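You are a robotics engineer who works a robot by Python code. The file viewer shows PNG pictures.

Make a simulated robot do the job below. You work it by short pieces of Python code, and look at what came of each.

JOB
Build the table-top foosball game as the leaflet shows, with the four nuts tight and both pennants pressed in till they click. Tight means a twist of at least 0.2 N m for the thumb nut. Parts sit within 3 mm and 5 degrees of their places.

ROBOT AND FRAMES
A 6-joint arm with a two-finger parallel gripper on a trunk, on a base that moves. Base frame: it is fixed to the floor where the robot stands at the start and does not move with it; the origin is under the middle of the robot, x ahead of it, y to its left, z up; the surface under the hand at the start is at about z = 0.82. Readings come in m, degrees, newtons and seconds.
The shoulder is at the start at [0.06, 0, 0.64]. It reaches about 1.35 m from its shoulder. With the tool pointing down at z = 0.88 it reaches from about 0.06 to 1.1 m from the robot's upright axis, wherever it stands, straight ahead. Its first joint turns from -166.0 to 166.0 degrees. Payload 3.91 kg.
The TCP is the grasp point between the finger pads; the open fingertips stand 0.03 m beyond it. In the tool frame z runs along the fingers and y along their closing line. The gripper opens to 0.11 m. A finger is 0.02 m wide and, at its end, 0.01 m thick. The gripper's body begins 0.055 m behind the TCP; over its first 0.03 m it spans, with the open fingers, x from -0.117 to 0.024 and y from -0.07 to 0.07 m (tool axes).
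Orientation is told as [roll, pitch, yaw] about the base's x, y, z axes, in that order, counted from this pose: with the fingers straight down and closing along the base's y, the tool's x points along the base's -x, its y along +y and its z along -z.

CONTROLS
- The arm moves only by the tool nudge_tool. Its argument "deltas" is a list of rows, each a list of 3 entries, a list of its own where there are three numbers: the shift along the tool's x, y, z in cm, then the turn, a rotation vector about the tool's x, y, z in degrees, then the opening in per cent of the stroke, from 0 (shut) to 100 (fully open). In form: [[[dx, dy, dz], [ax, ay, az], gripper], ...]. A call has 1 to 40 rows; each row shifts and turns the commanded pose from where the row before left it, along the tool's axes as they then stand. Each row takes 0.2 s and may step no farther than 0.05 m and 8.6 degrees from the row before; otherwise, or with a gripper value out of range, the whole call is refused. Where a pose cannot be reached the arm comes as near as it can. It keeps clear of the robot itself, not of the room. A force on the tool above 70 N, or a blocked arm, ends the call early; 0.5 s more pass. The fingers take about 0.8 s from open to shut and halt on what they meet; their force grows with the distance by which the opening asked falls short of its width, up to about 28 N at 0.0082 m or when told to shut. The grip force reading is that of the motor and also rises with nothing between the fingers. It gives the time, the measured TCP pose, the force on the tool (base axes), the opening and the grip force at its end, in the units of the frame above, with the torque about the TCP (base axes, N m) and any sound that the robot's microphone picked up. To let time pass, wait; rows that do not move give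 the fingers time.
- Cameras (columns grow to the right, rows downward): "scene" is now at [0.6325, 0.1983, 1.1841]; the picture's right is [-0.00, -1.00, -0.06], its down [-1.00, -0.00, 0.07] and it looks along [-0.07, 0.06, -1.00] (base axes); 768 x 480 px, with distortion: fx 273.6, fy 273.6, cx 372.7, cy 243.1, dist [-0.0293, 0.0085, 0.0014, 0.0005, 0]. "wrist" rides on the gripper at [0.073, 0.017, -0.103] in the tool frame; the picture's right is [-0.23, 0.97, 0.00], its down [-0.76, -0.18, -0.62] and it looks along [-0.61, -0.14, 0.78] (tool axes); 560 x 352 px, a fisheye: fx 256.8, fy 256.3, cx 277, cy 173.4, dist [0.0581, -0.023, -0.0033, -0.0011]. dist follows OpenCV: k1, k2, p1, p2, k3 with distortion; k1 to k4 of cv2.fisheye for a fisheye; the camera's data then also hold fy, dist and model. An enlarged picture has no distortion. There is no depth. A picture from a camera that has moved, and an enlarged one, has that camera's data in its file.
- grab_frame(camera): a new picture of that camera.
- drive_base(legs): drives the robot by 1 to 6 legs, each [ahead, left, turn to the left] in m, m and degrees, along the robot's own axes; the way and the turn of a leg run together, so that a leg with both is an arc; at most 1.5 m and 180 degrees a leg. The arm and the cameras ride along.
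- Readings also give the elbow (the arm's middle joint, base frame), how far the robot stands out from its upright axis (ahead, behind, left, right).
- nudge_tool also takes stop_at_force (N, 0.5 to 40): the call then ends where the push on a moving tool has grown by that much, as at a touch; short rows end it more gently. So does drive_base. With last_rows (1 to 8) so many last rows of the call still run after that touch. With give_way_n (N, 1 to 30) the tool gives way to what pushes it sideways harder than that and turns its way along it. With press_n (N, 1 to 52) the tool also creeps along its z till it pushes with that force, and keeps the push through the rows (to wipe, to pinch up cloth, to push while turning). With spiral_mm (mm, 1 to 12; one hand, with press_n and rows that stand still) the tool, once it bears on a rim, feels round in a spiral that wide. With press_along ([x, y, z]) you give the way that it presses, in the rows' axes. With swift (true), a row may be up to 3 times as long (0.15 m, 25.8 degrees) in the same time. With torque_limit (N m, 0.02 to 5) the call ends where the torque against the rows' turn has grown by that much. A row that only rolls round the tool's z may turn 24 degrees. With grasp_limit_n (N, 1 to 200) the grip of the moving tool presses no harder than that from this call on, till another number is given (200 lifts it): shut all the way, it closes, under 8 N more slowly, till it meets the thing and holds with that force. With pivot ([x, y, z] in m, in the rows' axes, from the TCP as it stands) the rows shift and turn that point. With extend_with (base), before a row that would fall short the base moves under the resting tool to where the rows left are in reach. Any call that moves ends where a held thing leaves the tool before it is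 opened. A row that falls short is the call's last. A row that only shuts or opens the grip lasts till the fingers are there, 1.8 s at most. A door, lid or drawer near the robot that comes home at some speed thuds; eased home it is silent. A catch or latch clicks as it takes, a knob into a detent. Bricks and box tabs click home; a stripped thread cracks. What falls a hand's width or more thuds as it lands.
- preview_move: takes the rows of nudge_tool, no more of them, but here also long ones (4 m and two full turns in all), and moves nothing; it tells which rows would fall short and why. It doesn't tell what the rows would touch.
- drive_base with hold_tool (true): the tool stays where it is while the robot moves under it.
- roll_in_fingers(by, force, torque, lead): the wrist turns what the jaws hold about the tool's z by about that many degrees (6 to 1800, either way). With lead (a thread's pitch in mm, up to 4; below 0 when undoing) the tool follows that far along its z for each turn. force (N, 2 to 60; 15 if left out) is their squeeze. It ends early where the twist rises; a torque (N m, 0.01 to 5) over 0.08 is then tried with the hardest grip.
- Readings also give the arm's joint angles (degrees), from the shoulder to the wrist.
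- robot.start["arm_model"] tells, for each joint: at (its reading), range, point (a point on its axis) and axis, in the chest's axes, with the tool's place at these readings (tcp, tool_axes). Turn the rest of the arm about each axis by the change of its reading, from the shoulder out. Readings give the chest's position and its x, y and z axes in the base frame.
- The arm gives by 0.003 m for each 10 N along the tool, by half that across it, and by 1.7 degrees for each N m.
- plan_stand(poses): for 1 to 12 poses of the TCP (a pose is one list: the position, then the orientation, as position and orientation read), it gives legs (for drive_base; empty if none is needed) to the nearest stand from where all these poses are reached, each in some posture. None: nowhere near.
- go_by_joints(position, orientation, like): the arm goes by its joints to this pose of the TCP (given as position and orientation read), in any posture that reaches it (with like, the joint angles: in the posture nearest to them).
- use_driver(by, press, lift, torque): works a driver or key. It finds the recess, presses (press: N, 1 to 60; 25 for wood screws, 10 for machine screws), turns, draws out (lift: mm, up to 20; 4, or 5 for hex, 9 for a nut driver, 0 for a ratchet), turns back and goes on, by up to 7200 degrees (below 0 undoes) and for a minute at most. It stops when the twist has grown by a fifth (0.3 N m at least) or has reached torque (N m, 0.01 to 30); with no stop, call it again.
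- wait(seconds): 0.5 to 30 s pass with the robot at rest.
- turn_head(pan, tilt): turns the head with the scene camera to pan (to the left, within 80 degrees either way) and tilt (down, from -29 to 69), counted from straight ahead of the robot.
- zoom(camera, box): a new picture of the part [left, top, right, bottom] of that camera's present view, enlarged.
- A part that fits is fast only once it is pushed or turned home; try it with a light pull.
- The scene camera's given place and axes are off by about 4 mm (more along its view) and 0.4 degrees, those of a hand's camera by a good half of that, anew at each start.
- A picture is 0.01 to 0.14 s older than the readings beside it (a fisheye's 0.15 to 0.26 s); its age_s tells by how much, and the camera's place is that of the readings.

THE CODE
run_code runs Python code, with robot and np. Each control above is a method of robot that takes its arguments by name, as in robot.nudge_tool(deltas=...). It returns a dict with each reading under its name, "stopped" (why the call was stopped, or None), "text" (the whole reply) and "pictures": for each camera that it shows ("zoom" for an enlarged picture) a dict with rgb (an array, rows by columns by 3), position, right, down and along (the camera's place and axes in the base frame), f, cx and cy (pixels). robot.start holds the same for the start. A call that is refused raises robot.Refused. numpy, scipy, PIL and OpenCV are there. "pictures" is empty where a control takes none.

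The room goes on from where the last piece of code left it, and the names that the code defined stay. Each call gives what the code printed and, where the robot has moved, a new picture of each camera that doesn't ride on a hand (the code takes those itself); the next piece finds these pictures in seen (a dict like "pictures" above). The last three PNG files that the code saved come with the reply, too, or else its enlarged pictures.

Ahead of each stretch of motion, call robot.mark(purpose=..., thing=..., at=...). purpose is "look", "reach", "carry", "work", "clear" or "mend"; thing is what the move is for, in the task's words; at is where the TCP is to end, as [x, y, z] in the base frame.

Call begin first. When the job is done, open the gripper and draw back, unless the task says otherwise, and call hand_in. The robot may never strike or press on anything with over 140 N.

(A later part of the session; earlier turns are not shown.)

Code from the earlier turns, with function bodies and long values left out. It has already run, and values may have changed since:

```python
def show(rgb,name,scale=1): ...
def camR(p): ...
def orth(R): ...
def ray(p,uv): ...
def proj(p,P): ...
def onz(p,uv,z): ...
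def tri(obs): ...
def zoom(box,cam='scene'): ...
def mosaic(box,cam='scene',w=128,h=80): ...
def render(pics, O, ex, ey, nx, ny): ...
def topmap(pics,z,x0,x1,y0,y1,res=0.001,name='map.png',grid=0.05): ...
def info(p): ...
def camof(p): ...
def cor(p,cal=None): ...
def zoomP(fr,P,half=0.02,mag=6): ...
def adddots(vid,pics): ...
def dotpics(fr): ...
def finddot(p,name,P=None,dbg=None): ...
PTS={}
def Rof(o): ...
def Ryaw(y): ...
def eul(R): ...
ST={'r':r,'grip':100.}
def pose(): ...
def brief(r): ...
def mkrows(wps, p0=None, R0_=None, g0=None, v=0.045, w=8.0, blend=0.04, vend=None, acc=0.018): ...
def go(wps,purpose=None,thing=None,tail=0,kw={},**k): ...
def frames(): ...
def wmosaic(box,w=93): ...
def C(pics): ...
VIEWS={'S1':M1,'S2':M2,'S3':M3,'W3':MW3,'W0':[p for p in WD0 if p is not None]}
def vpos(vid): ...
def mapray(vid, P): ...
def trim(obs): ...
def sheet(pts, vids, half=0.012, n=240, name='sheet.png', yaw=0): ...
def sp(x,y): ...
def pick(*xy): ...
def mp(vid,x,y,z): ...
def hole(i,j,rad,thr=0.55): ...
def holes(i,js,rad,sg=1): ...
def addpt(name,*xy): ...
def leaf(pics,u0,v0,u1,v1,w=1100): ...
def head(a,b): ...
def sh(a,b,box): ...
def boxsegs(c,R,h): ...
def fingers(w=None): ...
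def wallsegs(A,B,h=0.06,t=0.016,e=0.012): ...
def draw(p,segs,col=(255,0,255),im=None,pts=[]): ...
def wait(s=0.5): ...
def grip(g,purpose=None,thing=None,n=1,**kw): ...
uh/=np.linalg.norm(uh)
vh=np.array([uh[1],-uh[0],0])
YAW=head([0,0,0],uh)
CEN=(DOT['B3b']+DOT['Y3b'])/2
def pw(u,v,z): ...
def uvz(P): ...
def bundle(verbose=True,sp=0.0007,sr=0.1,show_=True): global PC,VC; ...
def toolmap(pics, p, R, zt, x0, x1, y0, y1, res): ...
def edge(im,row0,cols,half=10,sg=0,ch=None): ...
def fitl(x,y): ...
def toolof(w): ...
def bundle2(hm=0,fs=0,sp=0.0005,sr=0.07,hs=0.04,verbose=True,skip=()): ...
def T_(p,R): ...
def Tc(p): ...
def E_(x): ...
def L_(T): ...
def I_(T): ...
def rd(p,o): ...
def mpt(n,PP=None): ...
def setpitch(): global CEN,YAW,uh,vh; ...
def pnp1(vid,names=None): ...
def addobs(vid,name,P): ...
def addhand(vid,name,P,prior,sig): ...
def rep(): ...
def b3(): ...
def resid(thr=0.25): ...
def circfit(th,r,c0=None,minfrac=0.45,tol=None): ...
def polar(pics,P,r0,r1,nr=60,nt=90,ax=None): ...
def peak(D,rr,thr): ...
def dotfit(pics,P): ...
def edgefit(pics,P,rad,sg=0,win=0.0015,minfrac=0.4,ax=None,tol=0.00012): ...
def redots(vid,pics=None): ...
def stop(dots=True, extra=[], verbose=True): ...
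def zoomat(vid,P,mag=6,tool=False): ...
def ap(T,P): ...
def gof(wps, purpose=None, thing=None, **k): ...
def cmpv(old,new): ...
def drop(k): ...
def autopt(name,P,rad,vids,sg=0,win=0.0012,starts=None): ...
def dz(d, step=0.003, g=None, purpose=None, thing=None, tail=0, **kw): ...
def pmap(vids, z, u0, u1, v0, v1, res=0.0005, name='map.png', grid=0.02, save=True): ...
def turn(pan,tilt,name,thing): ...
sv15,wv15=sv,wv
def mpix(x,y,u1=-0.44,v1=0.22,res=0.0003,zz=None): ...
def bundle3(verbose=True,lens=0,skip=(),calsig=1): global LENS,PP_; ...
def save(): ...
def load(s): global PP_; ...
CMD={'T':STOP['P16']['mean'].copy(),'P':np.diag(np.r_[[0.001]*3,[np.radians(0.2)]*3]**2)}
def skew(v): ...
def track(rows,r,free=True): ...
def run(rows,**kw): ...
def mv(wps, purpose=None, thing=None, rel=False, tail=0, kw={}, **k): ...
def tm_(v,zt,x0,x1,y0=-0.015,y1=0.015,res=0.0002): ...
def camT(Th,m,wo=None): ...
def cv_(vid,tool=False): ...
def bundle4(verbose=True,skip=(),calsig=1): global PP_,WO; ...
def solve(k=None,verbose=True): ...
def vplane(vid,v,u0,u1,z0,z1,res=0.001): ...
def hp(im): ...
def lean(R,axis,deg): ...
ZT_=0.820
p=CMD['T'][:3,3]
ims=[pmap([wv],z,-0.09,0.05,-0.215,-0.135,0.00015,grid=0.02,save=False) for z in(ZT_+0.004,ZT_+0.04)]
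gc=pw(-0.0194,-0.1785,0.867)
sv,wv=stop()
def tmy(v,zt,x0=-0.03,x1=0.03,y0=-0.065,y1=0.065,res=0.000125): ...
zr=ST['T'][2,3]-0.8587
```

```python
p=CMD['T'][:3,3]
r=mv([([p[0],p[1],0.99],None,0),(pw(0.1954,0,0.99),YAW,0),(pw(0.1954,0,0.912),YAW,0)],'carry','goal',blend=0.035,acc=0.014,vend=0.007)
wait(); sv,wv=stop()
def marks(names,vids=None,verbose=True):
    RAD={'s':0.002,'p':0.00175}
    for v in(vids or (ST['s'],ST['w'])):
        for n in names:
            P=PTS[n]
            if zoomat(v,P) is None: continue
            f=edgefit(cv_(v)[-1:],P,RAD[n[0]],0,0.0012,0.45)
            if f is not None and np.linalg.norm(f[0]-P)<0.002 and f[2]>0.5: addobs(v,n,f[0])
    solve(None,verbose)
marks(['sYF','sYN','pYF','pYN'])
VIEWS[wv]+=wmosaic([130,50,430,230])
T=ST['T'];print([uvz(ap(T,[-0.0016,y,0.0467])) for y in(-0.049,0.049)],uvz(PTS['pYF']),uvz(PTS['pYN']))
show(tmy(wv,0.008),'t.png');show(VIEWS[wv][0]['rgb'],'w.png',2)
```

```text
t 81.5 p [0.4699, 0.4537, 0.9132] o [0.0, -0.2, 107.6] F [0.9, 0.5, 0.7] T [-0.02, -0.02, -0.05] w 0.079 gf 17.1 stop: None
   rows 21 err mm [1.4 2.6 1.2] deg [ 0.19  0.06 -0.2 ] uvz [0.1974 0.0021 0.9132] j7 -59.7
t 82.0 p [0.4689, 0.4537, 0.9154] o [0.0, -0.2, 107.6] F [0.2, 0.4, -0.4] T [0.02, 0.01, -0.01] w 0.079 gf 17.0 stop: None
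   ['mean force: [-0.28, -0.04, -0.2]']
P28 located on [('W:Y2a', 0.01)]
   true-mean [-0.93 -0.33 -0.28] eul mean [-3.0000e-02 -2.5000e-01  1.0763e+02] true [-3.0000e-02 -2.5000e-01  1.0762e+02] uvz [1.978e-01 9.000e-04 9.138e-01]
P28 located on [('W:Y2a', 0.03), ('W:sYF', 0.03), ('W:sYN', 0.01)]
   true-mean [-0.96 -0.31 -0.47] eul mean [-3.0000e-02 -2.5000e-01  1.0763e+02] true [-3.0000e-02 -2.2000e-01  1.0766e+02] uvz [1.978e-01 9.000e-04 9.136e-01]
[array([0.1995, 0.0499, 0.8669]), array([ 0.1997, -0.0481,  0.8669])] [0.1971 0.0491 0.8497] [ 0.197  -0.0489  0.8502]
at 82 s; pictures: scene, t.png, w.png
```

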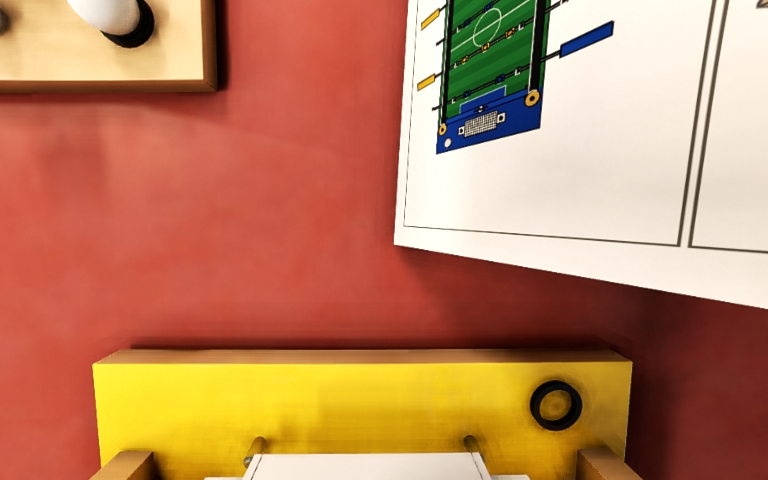

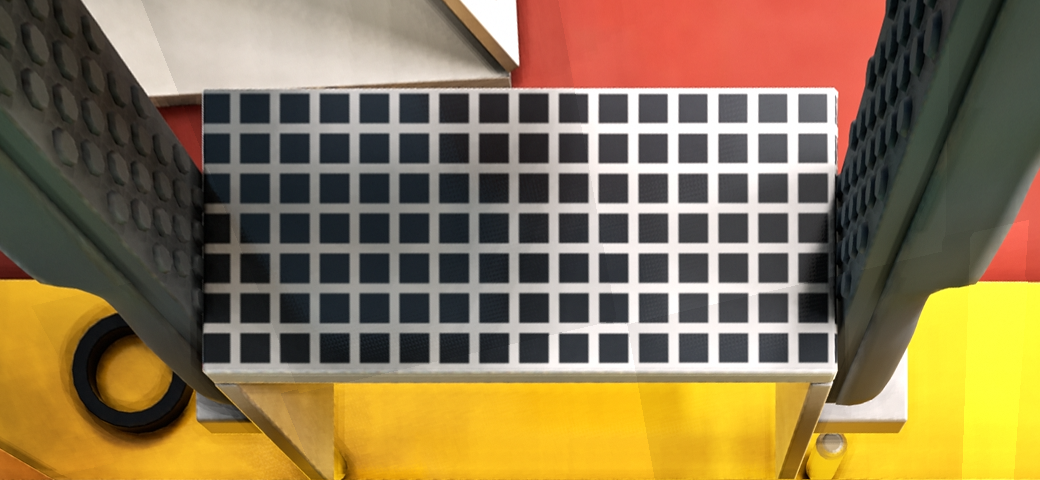

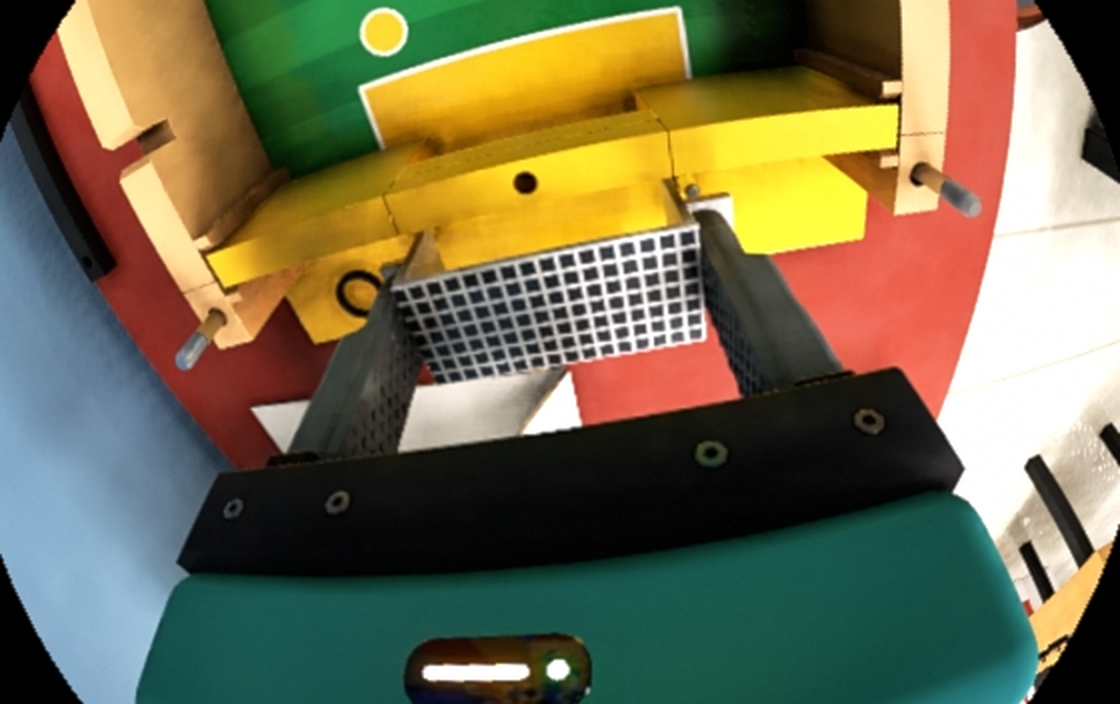

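```python
sv28,wv28=sv,wv
VIEWS[sv]+=mosaic([0,0,260,110])
T=ST['T'];tg=T[:3,3]-0.0025*uh-0.0009*vh
r=mv([([tg[0],tg[1],T[2,3]-0.008],None,0),([tg[0],tg[1],CEN[2]+0.0467-0.0008],None,0)],'carry','goal',rel=True,blend=0.002,v=0.004,acc=0.002,tail=1,kw=dict(stop_at_force=6))
wait(); sv,wv=stop(verbose=False); marks(['sYF','sYN'])
T=ST['T'];print([uvz(ap(T,[-0.0016,y,0.0467])) for y in(-0.049,0.049)])
show(VIEWS[wv][0]['rgb'],'w.png',2)
```

```text
t 84.1 p [0.4688, 0.4481, 0.8965] o [-0.1, -0.3, 107.8] F [0.0, 0.3, 1.8] T [0.05, -0.02, 0.0] w 0.079 gf 16.5 stop: stopped in row 8: the force on the tool changed by as much as was asked; the commanded pose now lies on the row's line, as far along as the tool got
   ["stopped in row 8: the force on the tool changed by as much as was asked; the commanded pose now lies on the row's line, as far along as the tool got"]
   rows 11 err mm [ 0.3 -3.  12.3] deg [ 0.1  -0.04  0.14] uvz [ 1.924e-01 -7.000e-04  8.965e-01] j7 -60.1
t 84.6 p [0.4689, 0.4481, 0.8965] o [-0.1, -0.3, 107.8] F [-1.0, 0.1, 1.0] T [0.04, 0.0, -0.02] w 0.079 gf 17.1 stop: None
   ['mean force: [0.0, 0.26, 1.61]']
P29 located on [('W:Y2a', 0.02), ('W:sYF', 0.01), ('W:sYN', 0.01)]
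   true-mean [0.18 0.42 0.35] eul mean [-9.000e-02 -2.800e-01  1.077e+02] true [-9.0000e-02 -2.6000e-01  1.0767e+02] uvz [ 1.929e-01 -2.000e-04  8.966e-01]
[array([0.1946, 0.0489, 0.85  ]), array([ 0.1949, -0.0491,  0.8498])]
at 85 s; pictures: scene, w.png
```

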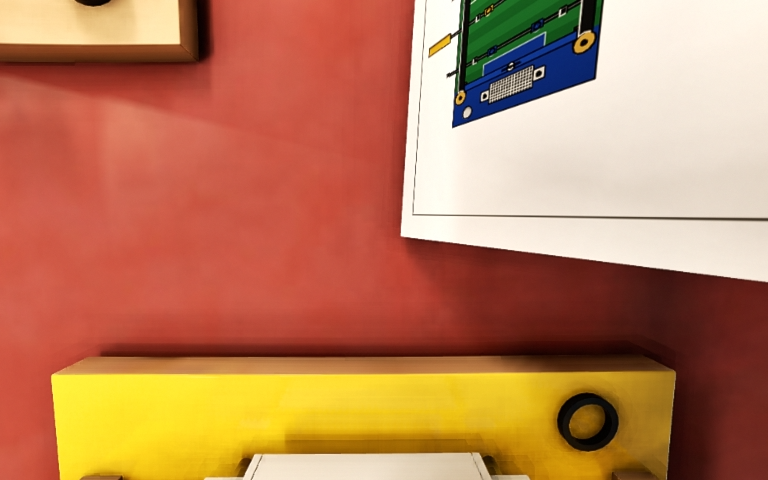

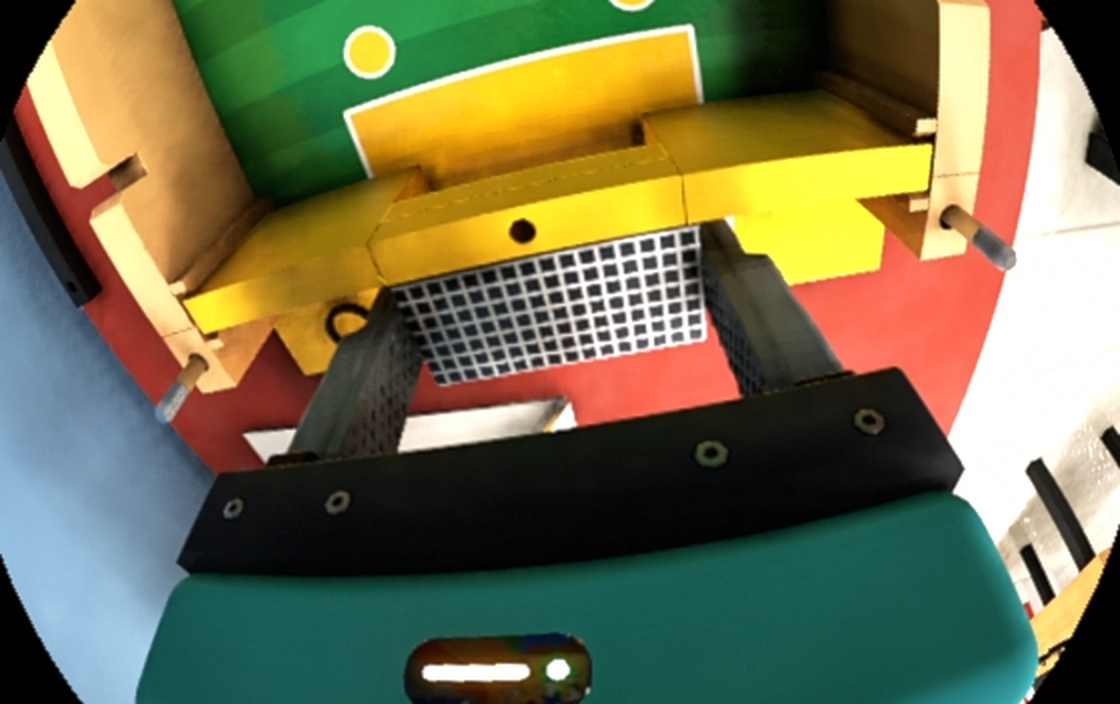

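```python
T=ST['T'];print('cmd',uvz(CMD['T'][:3,3]))
tg=T[:3,3]+0.0021*uh+0.0001*vh
r=mv([(T[:3,3]+[0,0,0.0012]+0.0007*uh,None,0),([tg[0],tg[1],T[2,3]+0.0012],None,0),([tg[0],tg[1],CEN[2]+0.0467-0.0008],None,0)],'mend','goal',rel=True,blend=0.0004,v=0.002,acc=0.0012,tail=1,kw=dict(stop_at_force=6))
wait(); sv,wv=stop(verbose=False); marks(['sYF','sYN'])
T=ST['T'];print([uvz(ap(T,[-0.0016,y,0.0467])) for y in(-0.049,0.049)],'cmd',uvz(CMD['T'][:3,3]))
show(VIEWS[wv][0]['rgb'],'w.png',2)
```

```text
cmd [ 1.932e-01 -5.000e-04  8.964e-01]
t 87.0 p [0.4671, 0.4506, 0.8852] o [-0.1, -0.2, 107.8] F [0.3, 0.3, 1.2] T [0.02, -0.06, -0.01] w 0.079 gf 17.0 stop: None
   rows 11 err mm [-1.4 -0.1  1. ] deg [-0.06 -0.03  0.13] uvz [ 0.1953 -0.0015  0.8852] j7 -59.9
t 87.6 p [0.4674, 0.4504, 0.8851] o [-0.1, -0.2, 107.8] F [-0.8, -0.1, 1.0] T [-0.01, -0.05, 0.02] w 0.079 gf 16.5 stop: None
   ['mean force: [-0.17, 0.23, 1.02]']
P30 located on [('W:Y2a', 0.02), ('W:sYF', 0.01), ('W:sYN', 0.01)]
   true-mean [ 0.51  0.07 -0.  ] eul mean [-1.0000e-01 -2.1000e-01  1.0772e+02] true [-9.0000e-02 -2.0000e-01  1.0765e+02] uvz [ 1.947e-01 -3.000e-04  8.847e-01]
[array([0.1963, 0.0488, 0.8381]), array([ 0.1966, -0.0492,  0.8379])] cmd [ 1.953e-01 -4.000e-04  8.840e-01]
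at 88 s; pictures: scene, w.png
```

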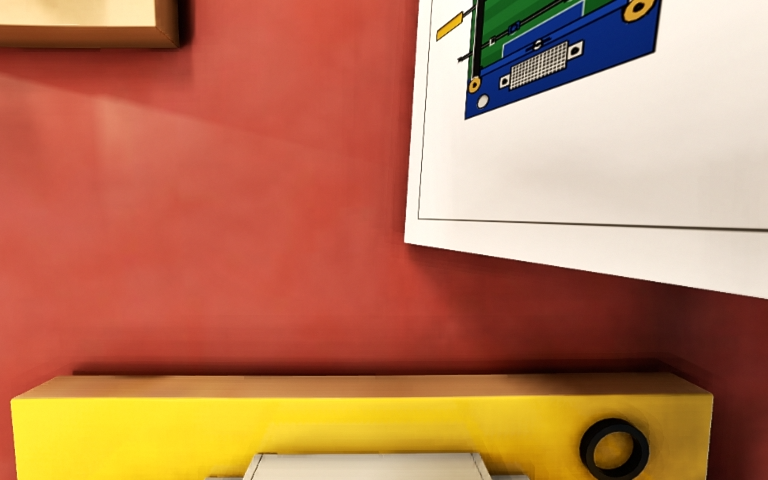

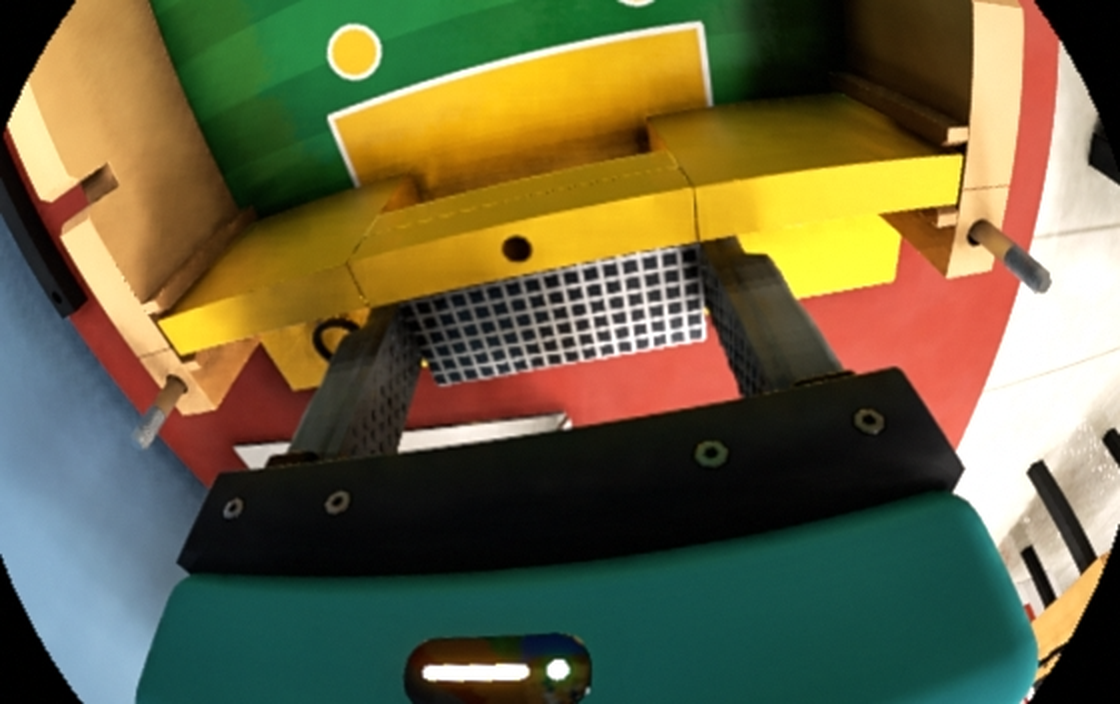

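```python
zoomat(wv,pw(0.165,0,0.8963)); f=edgefit(cv_(wv),pw(0.1655,0,0.8963),0.003,1,0.0015); print(uvz(f[0]),f[1:]); PTS['yH']=f[0]
print([uvz(PTS[k]) for k in('be1','be2')])
r=grip(84,'clear','goal',grasp_limit_n=200)
p=CMD['T'][:3,3]
r=mv([([p[0],p[1],0.985],None,84),(pw(-0.5565,-0.04,0.985),YAW-90,30),(pw(-0.5565,-0.04,0.935),YAW-90,30)],'reach','blue end wall',blend=0.035,acc=0.014,vend=0.007)
wait(); sv,wv=stop()
VIEWS[wv]+=wmosaic([60,0,460,230]); VIEWS[sv]+=mosaic([100,0,668,480]); sv31,wv31=sv,wv
ims=[pmap([v],0.878,-0.66,-0.44,-0.15,0.09,0.0004,grid=0.02,save=False) for v in(sv,wv)]
show(np.hstack(ims),'m1.png');show(VIEWS[wv][0]['rgb'],'w.png',2)
```

```text
[1.656e-01 3.000e-04 8.963e-01] (np.float64(0.0029077893001586987), np.float64(0.8), np.float64(4.2784970953008935e-05))
[array([-0.5511,  0.0586,  0.8781]), array([-0.563 ,  0.0587,  0.878 ])]
t 88.1 p [0.4693, 0.4492, 0.8838] o [0.0, -0.2, 107.8] F [0.0, -0.6, -0.2] T [-0.01, 0.01, 0.02] w 0.0923 gf 0.0 stop: None
   ['mean force: [-0.36, -0.04, 0.59]']
t 94.2 p [0.6608, -0.2769, 0.9344] o [0.1, -0.2, 18.0] F [-0.8, 0.2, 0.7] T [-0.03, 0.01, 0.0] w 0.0335 gf 0.1 stop: None
   rows 24 err mm [ 0.5  0.1 -0.6] deg [ 0.16 -0.16  0.2 ] uvz [-0.5566 -0.0395  0.9344] j7 -42.8
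t 94.7 p [0.6608, -0.2768, 0.9343] o [0.1, -0.2, 18.0] F [0.2, 0.0, -0.6] T [-0.02, 0.01, 0.01] w 0.0335 gf 0.1 stop: None
   ['mean force: [0.25, -0.33, -0.25]']
   true-mean [0. 0. 0.] eul mean [ 0.16 -0.19 17.89] true [ 0.16 -0.19 17.89] uvz [-0.5559 -0.0392  0.9351]
at 95 s; pictures: scene, m1.png, w.png
```

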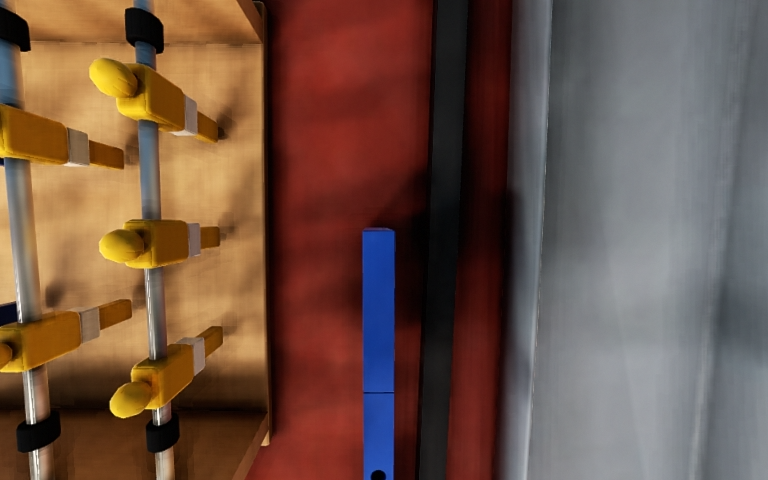

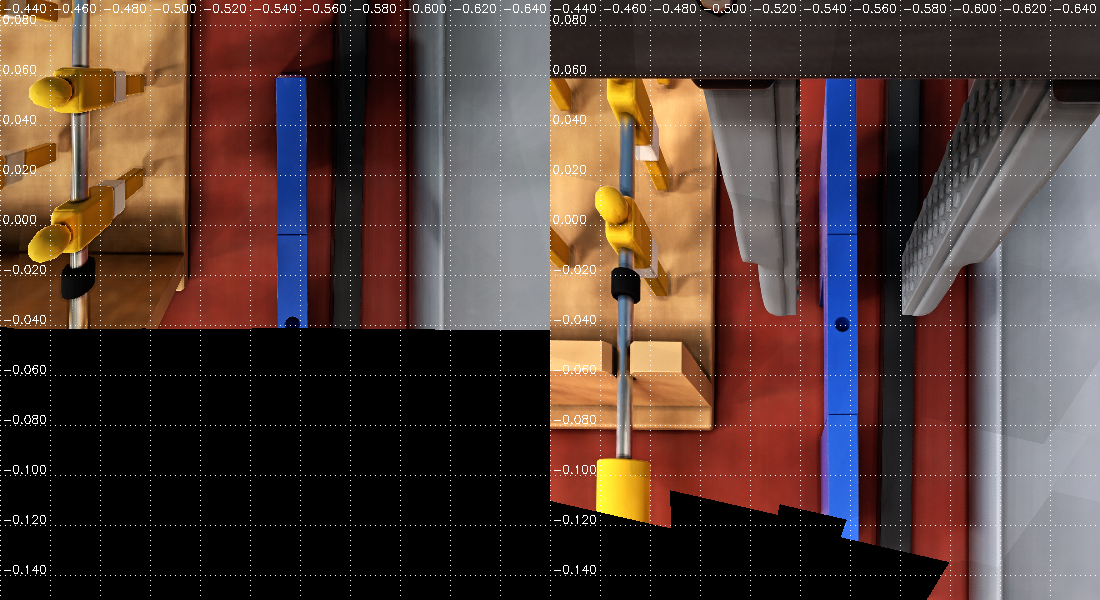

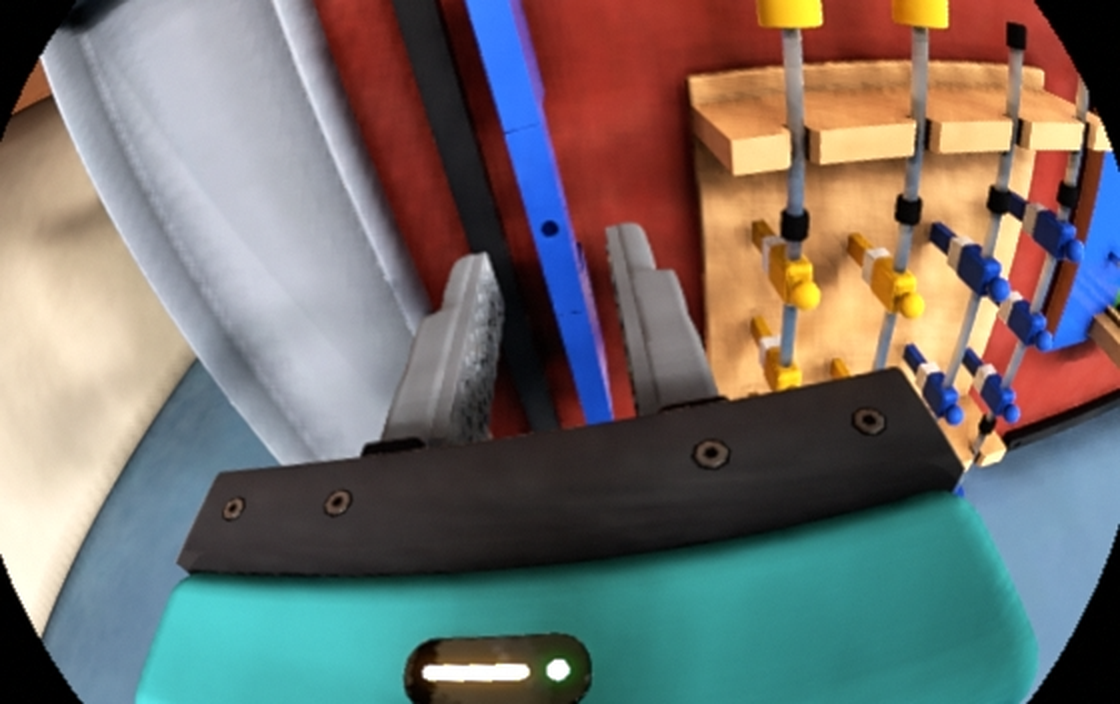

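```python
f=edgefit(cv_(wv),pw(-0.5568,-0.0395,0.878),0.003,1,0.0015); print(uvz(f[0]),f[1:]); c=f[0]
r=mv([([c[0],c[1],0.882],YAW-90+0.1,30)],'reach','blue end wall',acc=0.010,vend=0.006)
e=pose()[0]-[c[0],c[1],0.882]
if abs(e@uh)<0.003:
    r=grip(0)
    p=CMD['T'][:3,3]
    r=mv([([p[0],p[1],1.01],None,0),(pw(-0.165,0.0004,1.01),YAW-90,0),(pw(-0.165,0.0004,0.968),YAW-90,0)],'carry','blue end wall',blend=0.03,acc=0.014,vend=0.006)
    wait(); sv,wv=stop()
    VIEWS[wv]+=wmosaic([190,0,340,220]); VIEWS[sv]+=mosaic([280,100,480,480])
    show(np.vstack([tm_(sv,0.0035,-0.125,0.085,-0.02,0.02),tm_(wv,0.0035,-0.125,0.085,-0.02,0.02)]),'t.png')
    show(pmap([sv],CEN[2]+0.058,-0.2,-0.14,0.085,0.125,0.0001,grid=0.005,save=False),'m1.png',1.5)
    show(VIEWS[wv][0]['rgb'],'w.png',2); print('cmd',uvz(CMD['T'][:3,3]),eul(CMD['T'][:3,:3]))
```

```text
[-0.5569 -0.0395  0.878 ] (np.float64(0.0029826131997827895), np.float64(0.8), np.float64(3.948342947815611e-05))
t 96.2 p [0.6593, -0.2765, 0.8826] o [0.1, -0.1, 18.0] F [-0.1, -0.9, -0.4] T [0.02, 0.0, 0.0] w 0.0335 gf 0.1 stop: None
   rows 5 err mm [-1.6  0.7  0.6] deg [ 0.13 -0.06  0.1 ] uvz [-0.5557 -0.0408  0.8826] j7 -42.9
t 96.7 p [0.659, -0.2767, 0.8824] o [0.2, -0.2, 18.0] F [0.1, 0.1, 1.0] T [0.01, -0.07, 0.02] w 0.0115 gf 27.4 stop: None
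   ['mean force: [0.0, 0.19, 0.63]']
t 101.4 p [0.5784, 0.1076, 0.9689] o [0.1, -0.1, 18.0] F [-1.0, 0.3, -0.8] T [-0.01, 0.0, 0.03] w 0.0114 gf 28.2 stop: None
   rows 17 err mm [-0.7 -0.5  0.9] deg [ 0.13 -0.06  0.2 ] uvz [-1.653e-01 -4.000e-04  9.689e-01] j7 -6.2
t 101.9 p [0.5787, 0.1077, 0.9685] o [0.1, -0.1, 18.0] F [-0.6, 0.7, -0.2] T [-0.02, -0.04, 0.02] w 0.0114 gf 27.9 stop: None
   ['mean force: [0.6, -0.16, -0.76]']
P32 located on [('S:B3a', 0.23), ('S:B3b', 0.12), ('S:B3c', 0.07), ('S:Y3a', 0.19), ('S:Y3b', 0.03), ('S:Y3c', 0.03), ('S:B2a', 0.07), ('S:B2b', 0.04), ('W:Y2a', 0.11), ('W:Y2b', 0.2), ('W:B3a', 0.08), ('W:B3b', 0.09), ('W:B3c', 0.21), ('W:Y3a', 0.08), ('W:Y3b', 0.08), ('W:Y3c', 0.16), ('W:B2a', 0.08), ('W:B2b', 0.07)]
   true-mean [-0.03  0.05  0.29] eul mean [ 0.12 -0.13 17.9 ] true [ 0.09 -0.13 17.85] uvz [-1.648e-01  2.000e-04  9.682e-01]
cmd [-1.651e-01  1.000e-04  9.683e-01] [ 1.42216691e-02 -1.07378345e-02  1.78157799e+01]
at 102 s; pictures: scene, t.png, m1.png, w.png
```

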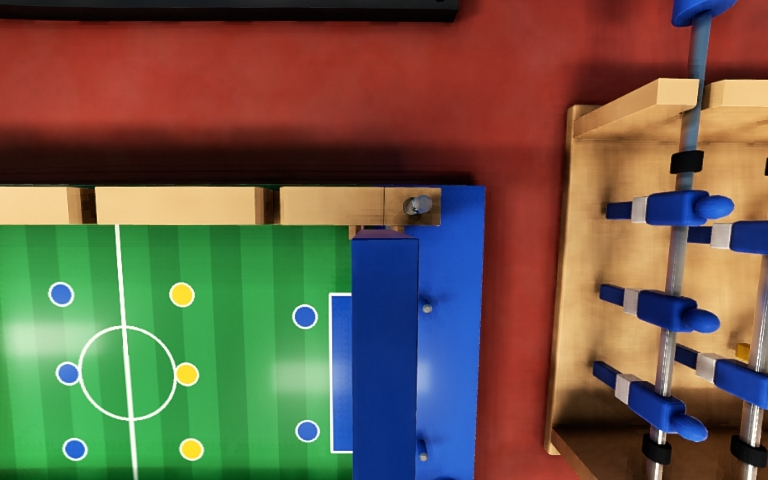

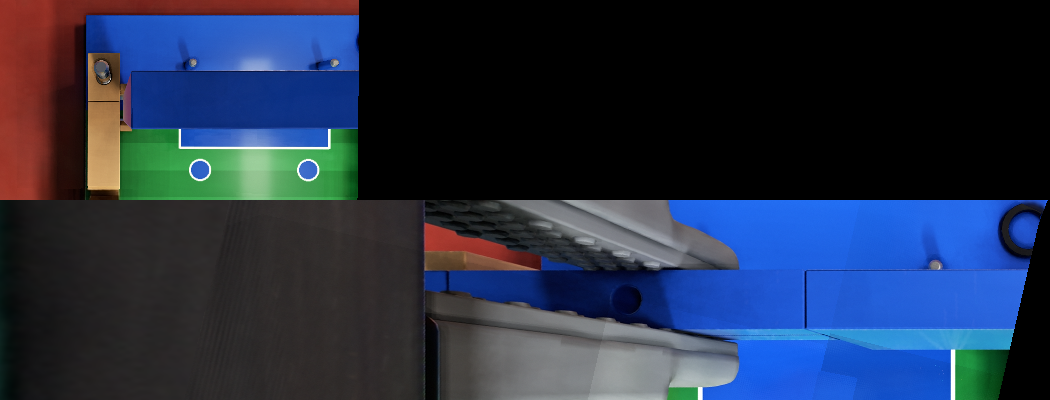

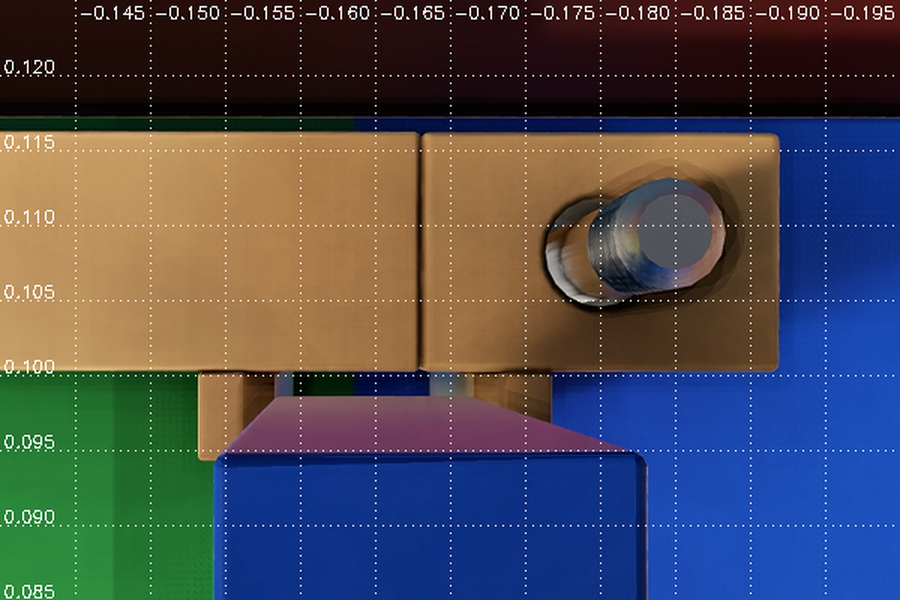

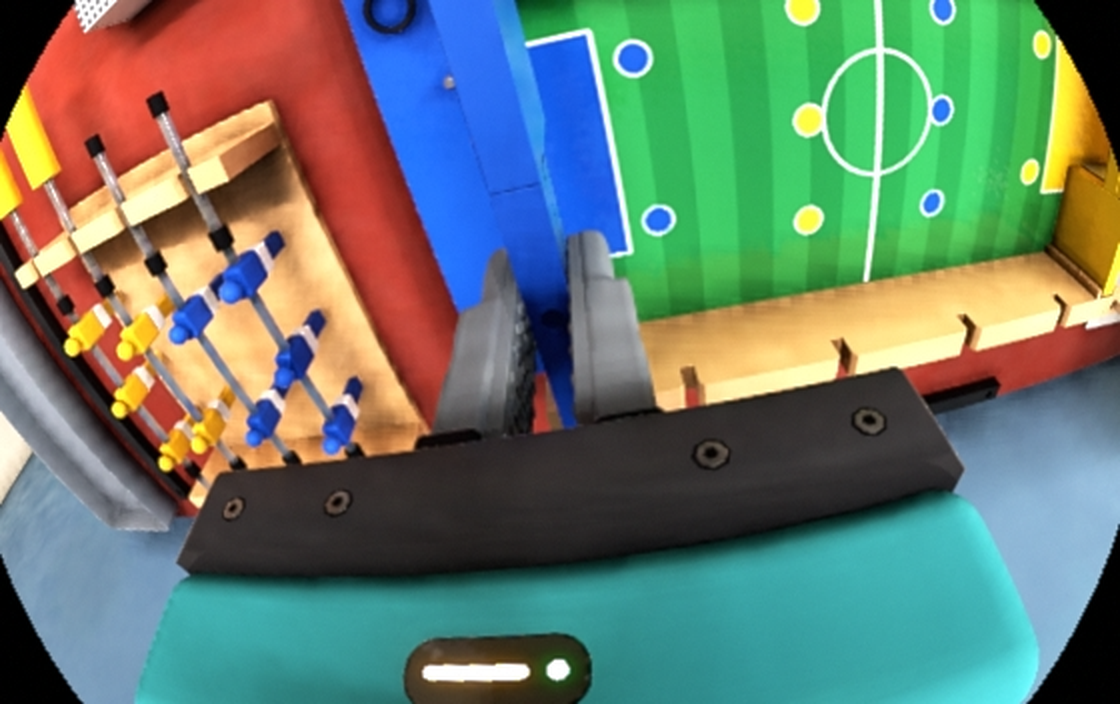

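```python
sv32,wv32=sv,wv
VIEWS[sv]+=mosaic([540,0,768,480]);VIEWS[wv]+=wmosaic([0,0,200,260])
r=mv([(pw(-0.165,0.0003,CEN[2]+0.0618-0.001),YAW-90,0)],'carry','blue end wall',v=0.005,acc=0.003,tail=1,kw=dict(stop_at_force=10))
wait(); sv,wv=stop()
show(VIEWS[wv][0]['rgb'],'w.png',2)
ims=[pmap([v],ZT_+0.0387,-0.37,-0.22,-0.19,-0.10,0.00025,grid=0.02,save=False) for v in('S2',wv32)]
show(np.hstack(ims),'m1.png')
```

```text
t 105.3 p [0.5782, 0.108, 0.8996] o [0.1, -0.2, 18.0] F [-0.3, 0.2, 0.5] T [0.0, -0.02, -0.02] w 0.0114 gf 27.6 stop: None
   rows 16 err mm [-0.8 -0.1  0.5] deg [ 0.16 -0.16  0.2 ] uvz [-1.648e-01 -4.000e-04  8.996e-01] j7 -6.2
t 105.8 p [0.5781, 0.1079, 0.8994] o [0.1, -0.2, 18.0] F [-0.2, -0.3, 0.8] T [0.03, -0.08, 0.01] w 0.0114 gf 27.9 stop: None
   ['mean force: [0.29, 0.23, 0.35]']
P33 located on [('S:Y3a', 0.23), ('S:B2a', 0.08), ('W:Y2a', 0.05), ('W:B3a', 0.09), ('W:B3b', 0.04), ('W:B3c', 0.2), ('W:Y3a', 0.13), ('W:Y3b', 0.05), ('W:Y3c', 0.15), ('W:B2a', 0.04), ('W:B2b', 0.04)]
   true-mean [ 0.19 -0.38  0.64] eul mean [ 0.14 -0.23 17.93] true [ 0.09 -0.25 17.85] uvz [-1.651e-01 -1.000e-04  9.003e-01]
at 106 s; pictures: scene, w.png, m1.png
```

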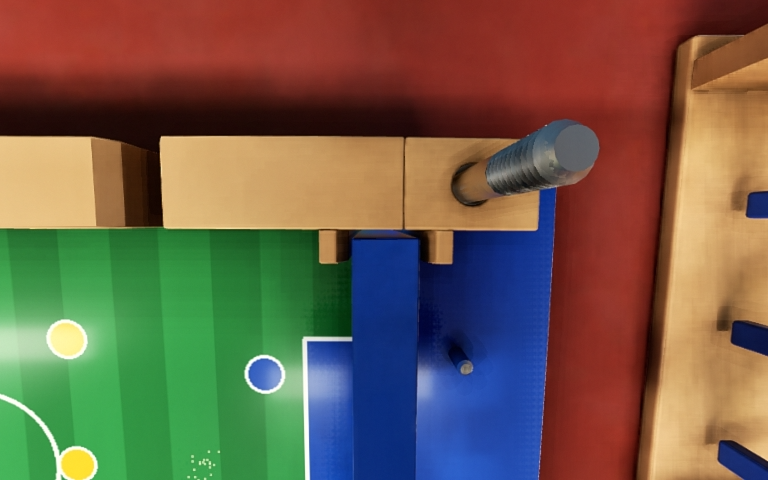

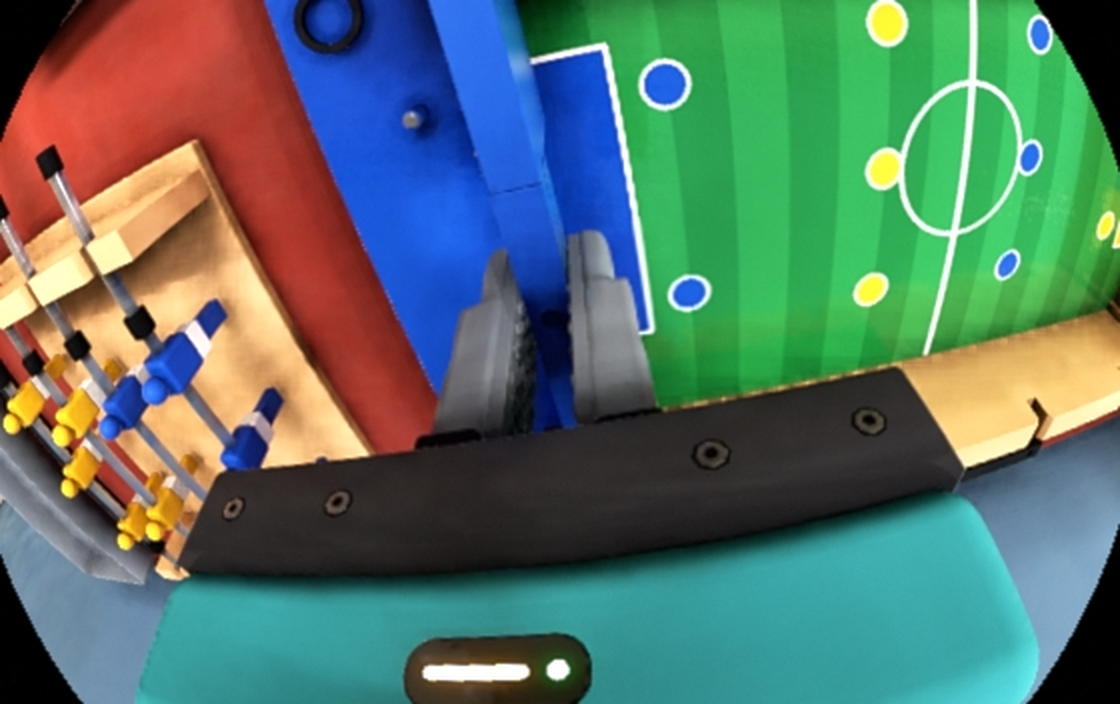

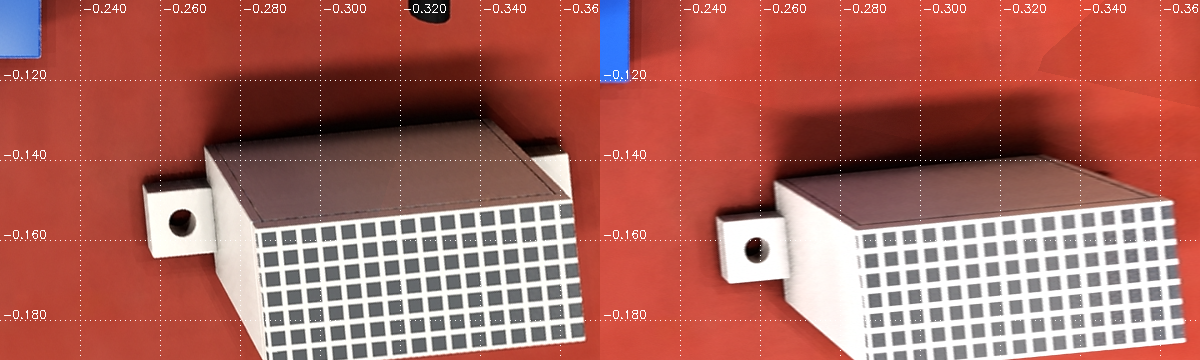

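```python
r=grip(22,'clear','blue end wall')
p=CMD['T'][:3,3]
r=mv([([p[0],p[1],0.975],None,24),(pw(-0.3251,-0.1712,0.975),YAW-84.6,88),(pw(-0.3251,-0.1712,0.915),YAW-84.6,88)],'reach','goal',blend=0.025,acc=0.014,vend=0.006)
wait(); sv,wv=stop()
VIEWS[wv]+=wmosaic([130,50,430,220]); VIEWS[sv]+=mosaic([250,360,520,480])
print('cmd',uvz(CMD['T'][:3,3]))
show(pmap([wv],0.8587,-0.39,-0.26,-0.21,-0.13,0.000125,grid=0.01,save=False),'m1.png')
show(VIEWS[wv][0]['rgb'],'w.png',2)
```

```text
t 106.4 p [0.5781, 0.1079, 0.8992] o [0.1, -0.2, 18.0] F [0.4, 0.0, 0.1] T [0.0, -0.03, 0.0] w 0.0244 gf 0.0 stop: None
   ['mean force: [0.2, -0.07, 0.1]']
t 109.6 p [0.4652, -0.0979, 0.9143] o [0.3, -0.1, 23.0] F [-0.9, -0.2, 0.0] T [-0.03, 0.04, -0.01] w 0.097 gf 0.0 stop: None
   rows 13 err mm [ 0.6 -1.1 -0.7] deg [ 0.32  0.03 -0.2 ] uvz [-0.3263 -0.171   0.9143] j7 -36.8
t 110.1 p [0.4653, -0.0979, 0.9144] o [0.3, -0.1, 23.0] F [-0.2, 0.1, -0.1] T [-0.01, -0.03, -0.01] w 0.097 gf 0.0 stop: None
   ['mean force: [0.35, 0.05, 0.14]']
P34 located on [('W:Y2a', 0.06), ('W:B3a', 0.02), ('W:B3b', 0.05), ('W:Y3a', 0.05), ('W:Y3b', 0.05)]
   true-mean [ 0.37  0.   -0.4 ] eul mean [ 0.29 -0.06 22.97] true [ 0.28 -0.05 22.93] uvz [-0.3266 -0.1703  0.9139]
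cmd [-0.3253 -0.1712  0.9148]
at 110 s; pictures: scene, m1.png, w.png
```

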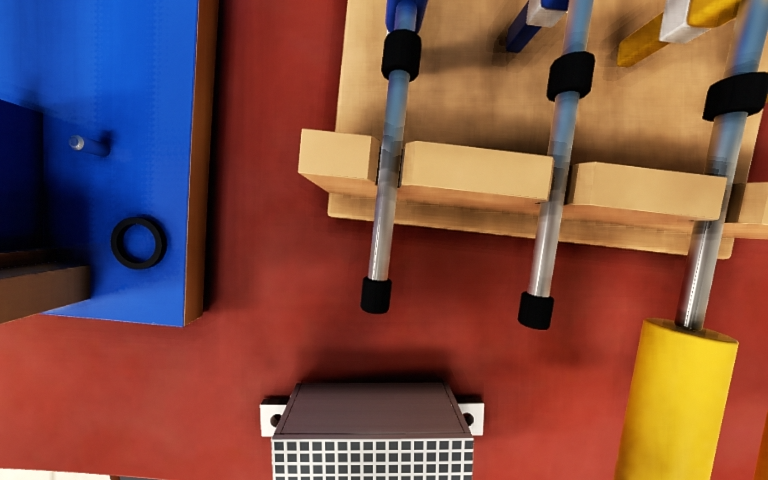

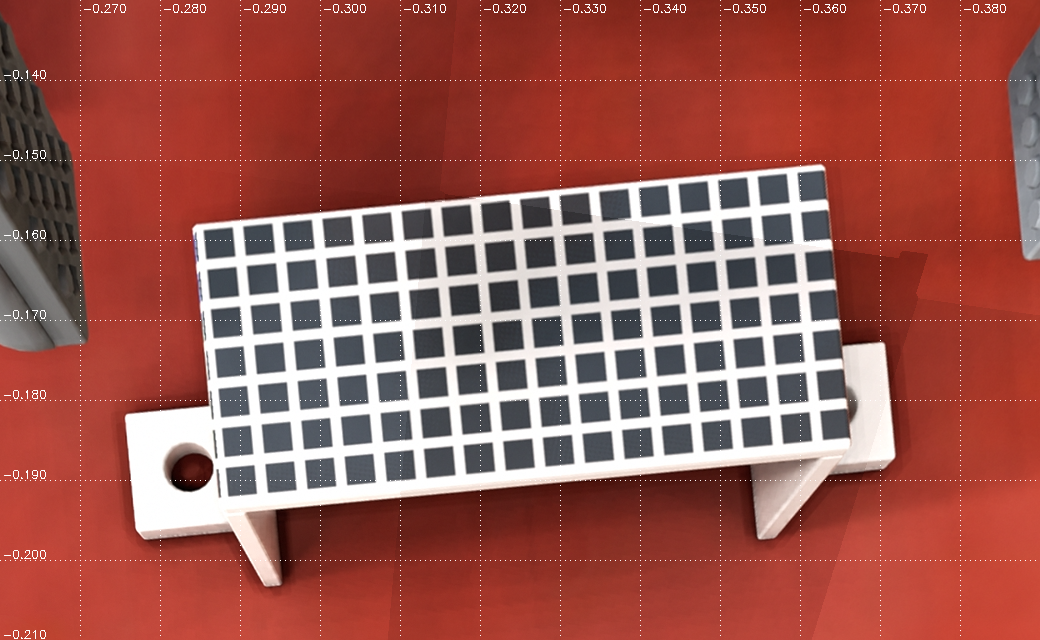

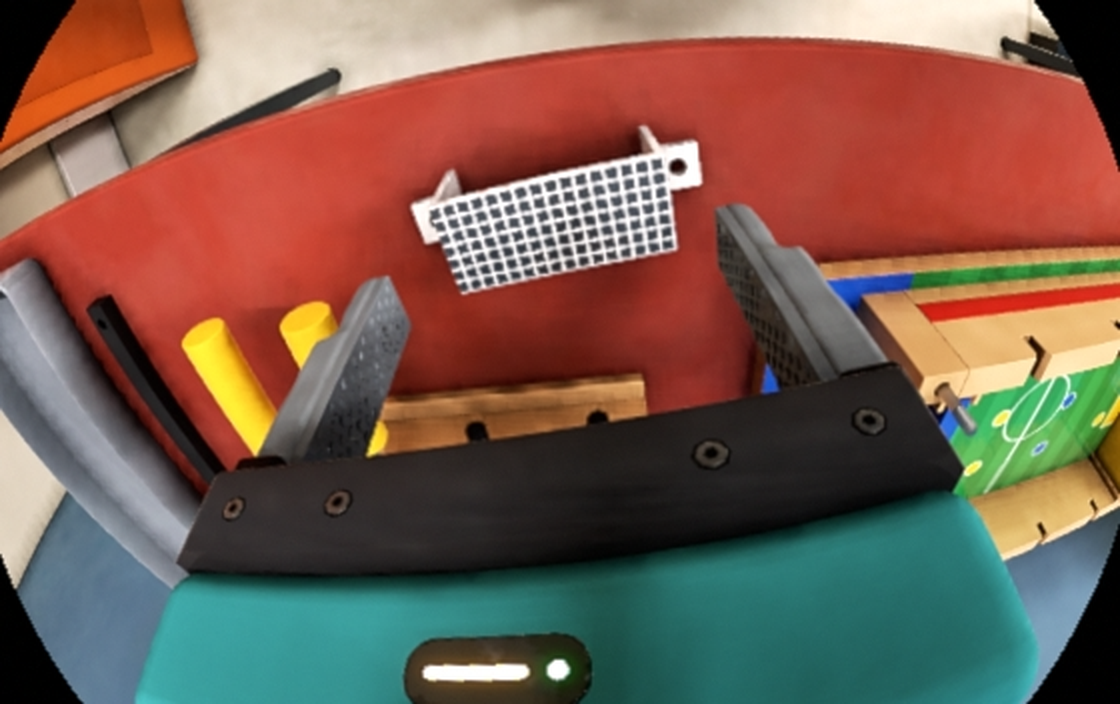

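```python
sv34,wv34=sv,wv
VIEWS[sv]+=mosaic([90,100,230,300])
gc=pw(-0.3253,-0.1718,0.867)
r=mv([(gc,YAW-84.6,86)],'reach','goal',acc=0.010,vend=0.006)
r=grip(0,grasp_limit_n=20)
p=CMD['T'][:3,3]
r=mv([([p[0],p[1],0.98],None,0),(pw(-0.197,0,0.98),YAW-180,0),(pw(-0.197,0,0.904),YAW-180,0)],'carry','goal',blend=0.03,acc=0.014,vend=0.005)
wait(); sv,wv=stop(verbose=False); marks(['sBF','sBN'])
VIEWS[wv]+=wmosaic([130,50,430,230]); print('cmd',uvz(CMD['T'][:3,3]),eul(CMD['T'][:3,:3]))
show(tmy(wv,0.008),'t.png');show(VIEWS[wv][0]['rgb'],'w.png',2)
```

```text
t 111.6 p [0.464, -0.0992, 0.8682] o [0.2, 0.0, 23.0] F [-0.8, -0.7, -0.1] T [0.0, 0.0, 0.02] w 0.095 gf 0.0 stop: None
   rows 5 err mm [-0.1 -2.   1.2] deg [ 0.18  0.08 -0.2 ] uvz [-0.3272 -0.1725  0.8682] j7 -36.8
t 113.0 p [0.4624, -0.0992, 0.869] o [0.2, -0.3, 22.8] F [0.1, 0.5, 2.1] T [0.09, 0.02, 0.0] w 0.0793 gf 16.6 stop: None
   ['mean force: [0.25, 0.15, 0.7]']
t 118.0 p [0.5883, 0.0761, 0.902] o [0.0, 0.3, -72.1] F [0.6, 0.6, -0.1] T [-0.02, 0.0, -0.02] w 0.0793 gf 16.2 stop: None
   rows 22 err mm [-0.2 -1.4 -2. ] deg [0.29 0.09 0.1 ] uvz [-1.983e-01 -6.000e-04  9.020e-01] j7 80.1
t 118.5 p [0.5881, 0.0759, 0.9021] o [0.0, 0.3, -72.1] F [1.0, 0.5, -0.8] T [0.0, 0.01, -0.02] w 0.0793 gf 16.2 stop: None
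   ['mean force: [-0.13, -0.18, -0.72]']
P35 located on [('W:B2b', 0.04), ('W:sBF', 0.02), ('W:sBN', 0.03)]
   true-mean [0.16 0.06 0.27] eul mean [-2.000e-02  2.800e-01 -7.211e+01] true [-3.00e-02  3.10e-01 -7.21e+01] uvz [-1.982e-01  5.000e-04  9.030e-01]
cmd [-1.972e-01 -1.000e-04  9.037e-01] [-8.12361973e-03  9.40077879e-03 -7.21978607e+01]
at 119 s; pictures: scene, t.png, w.png
```

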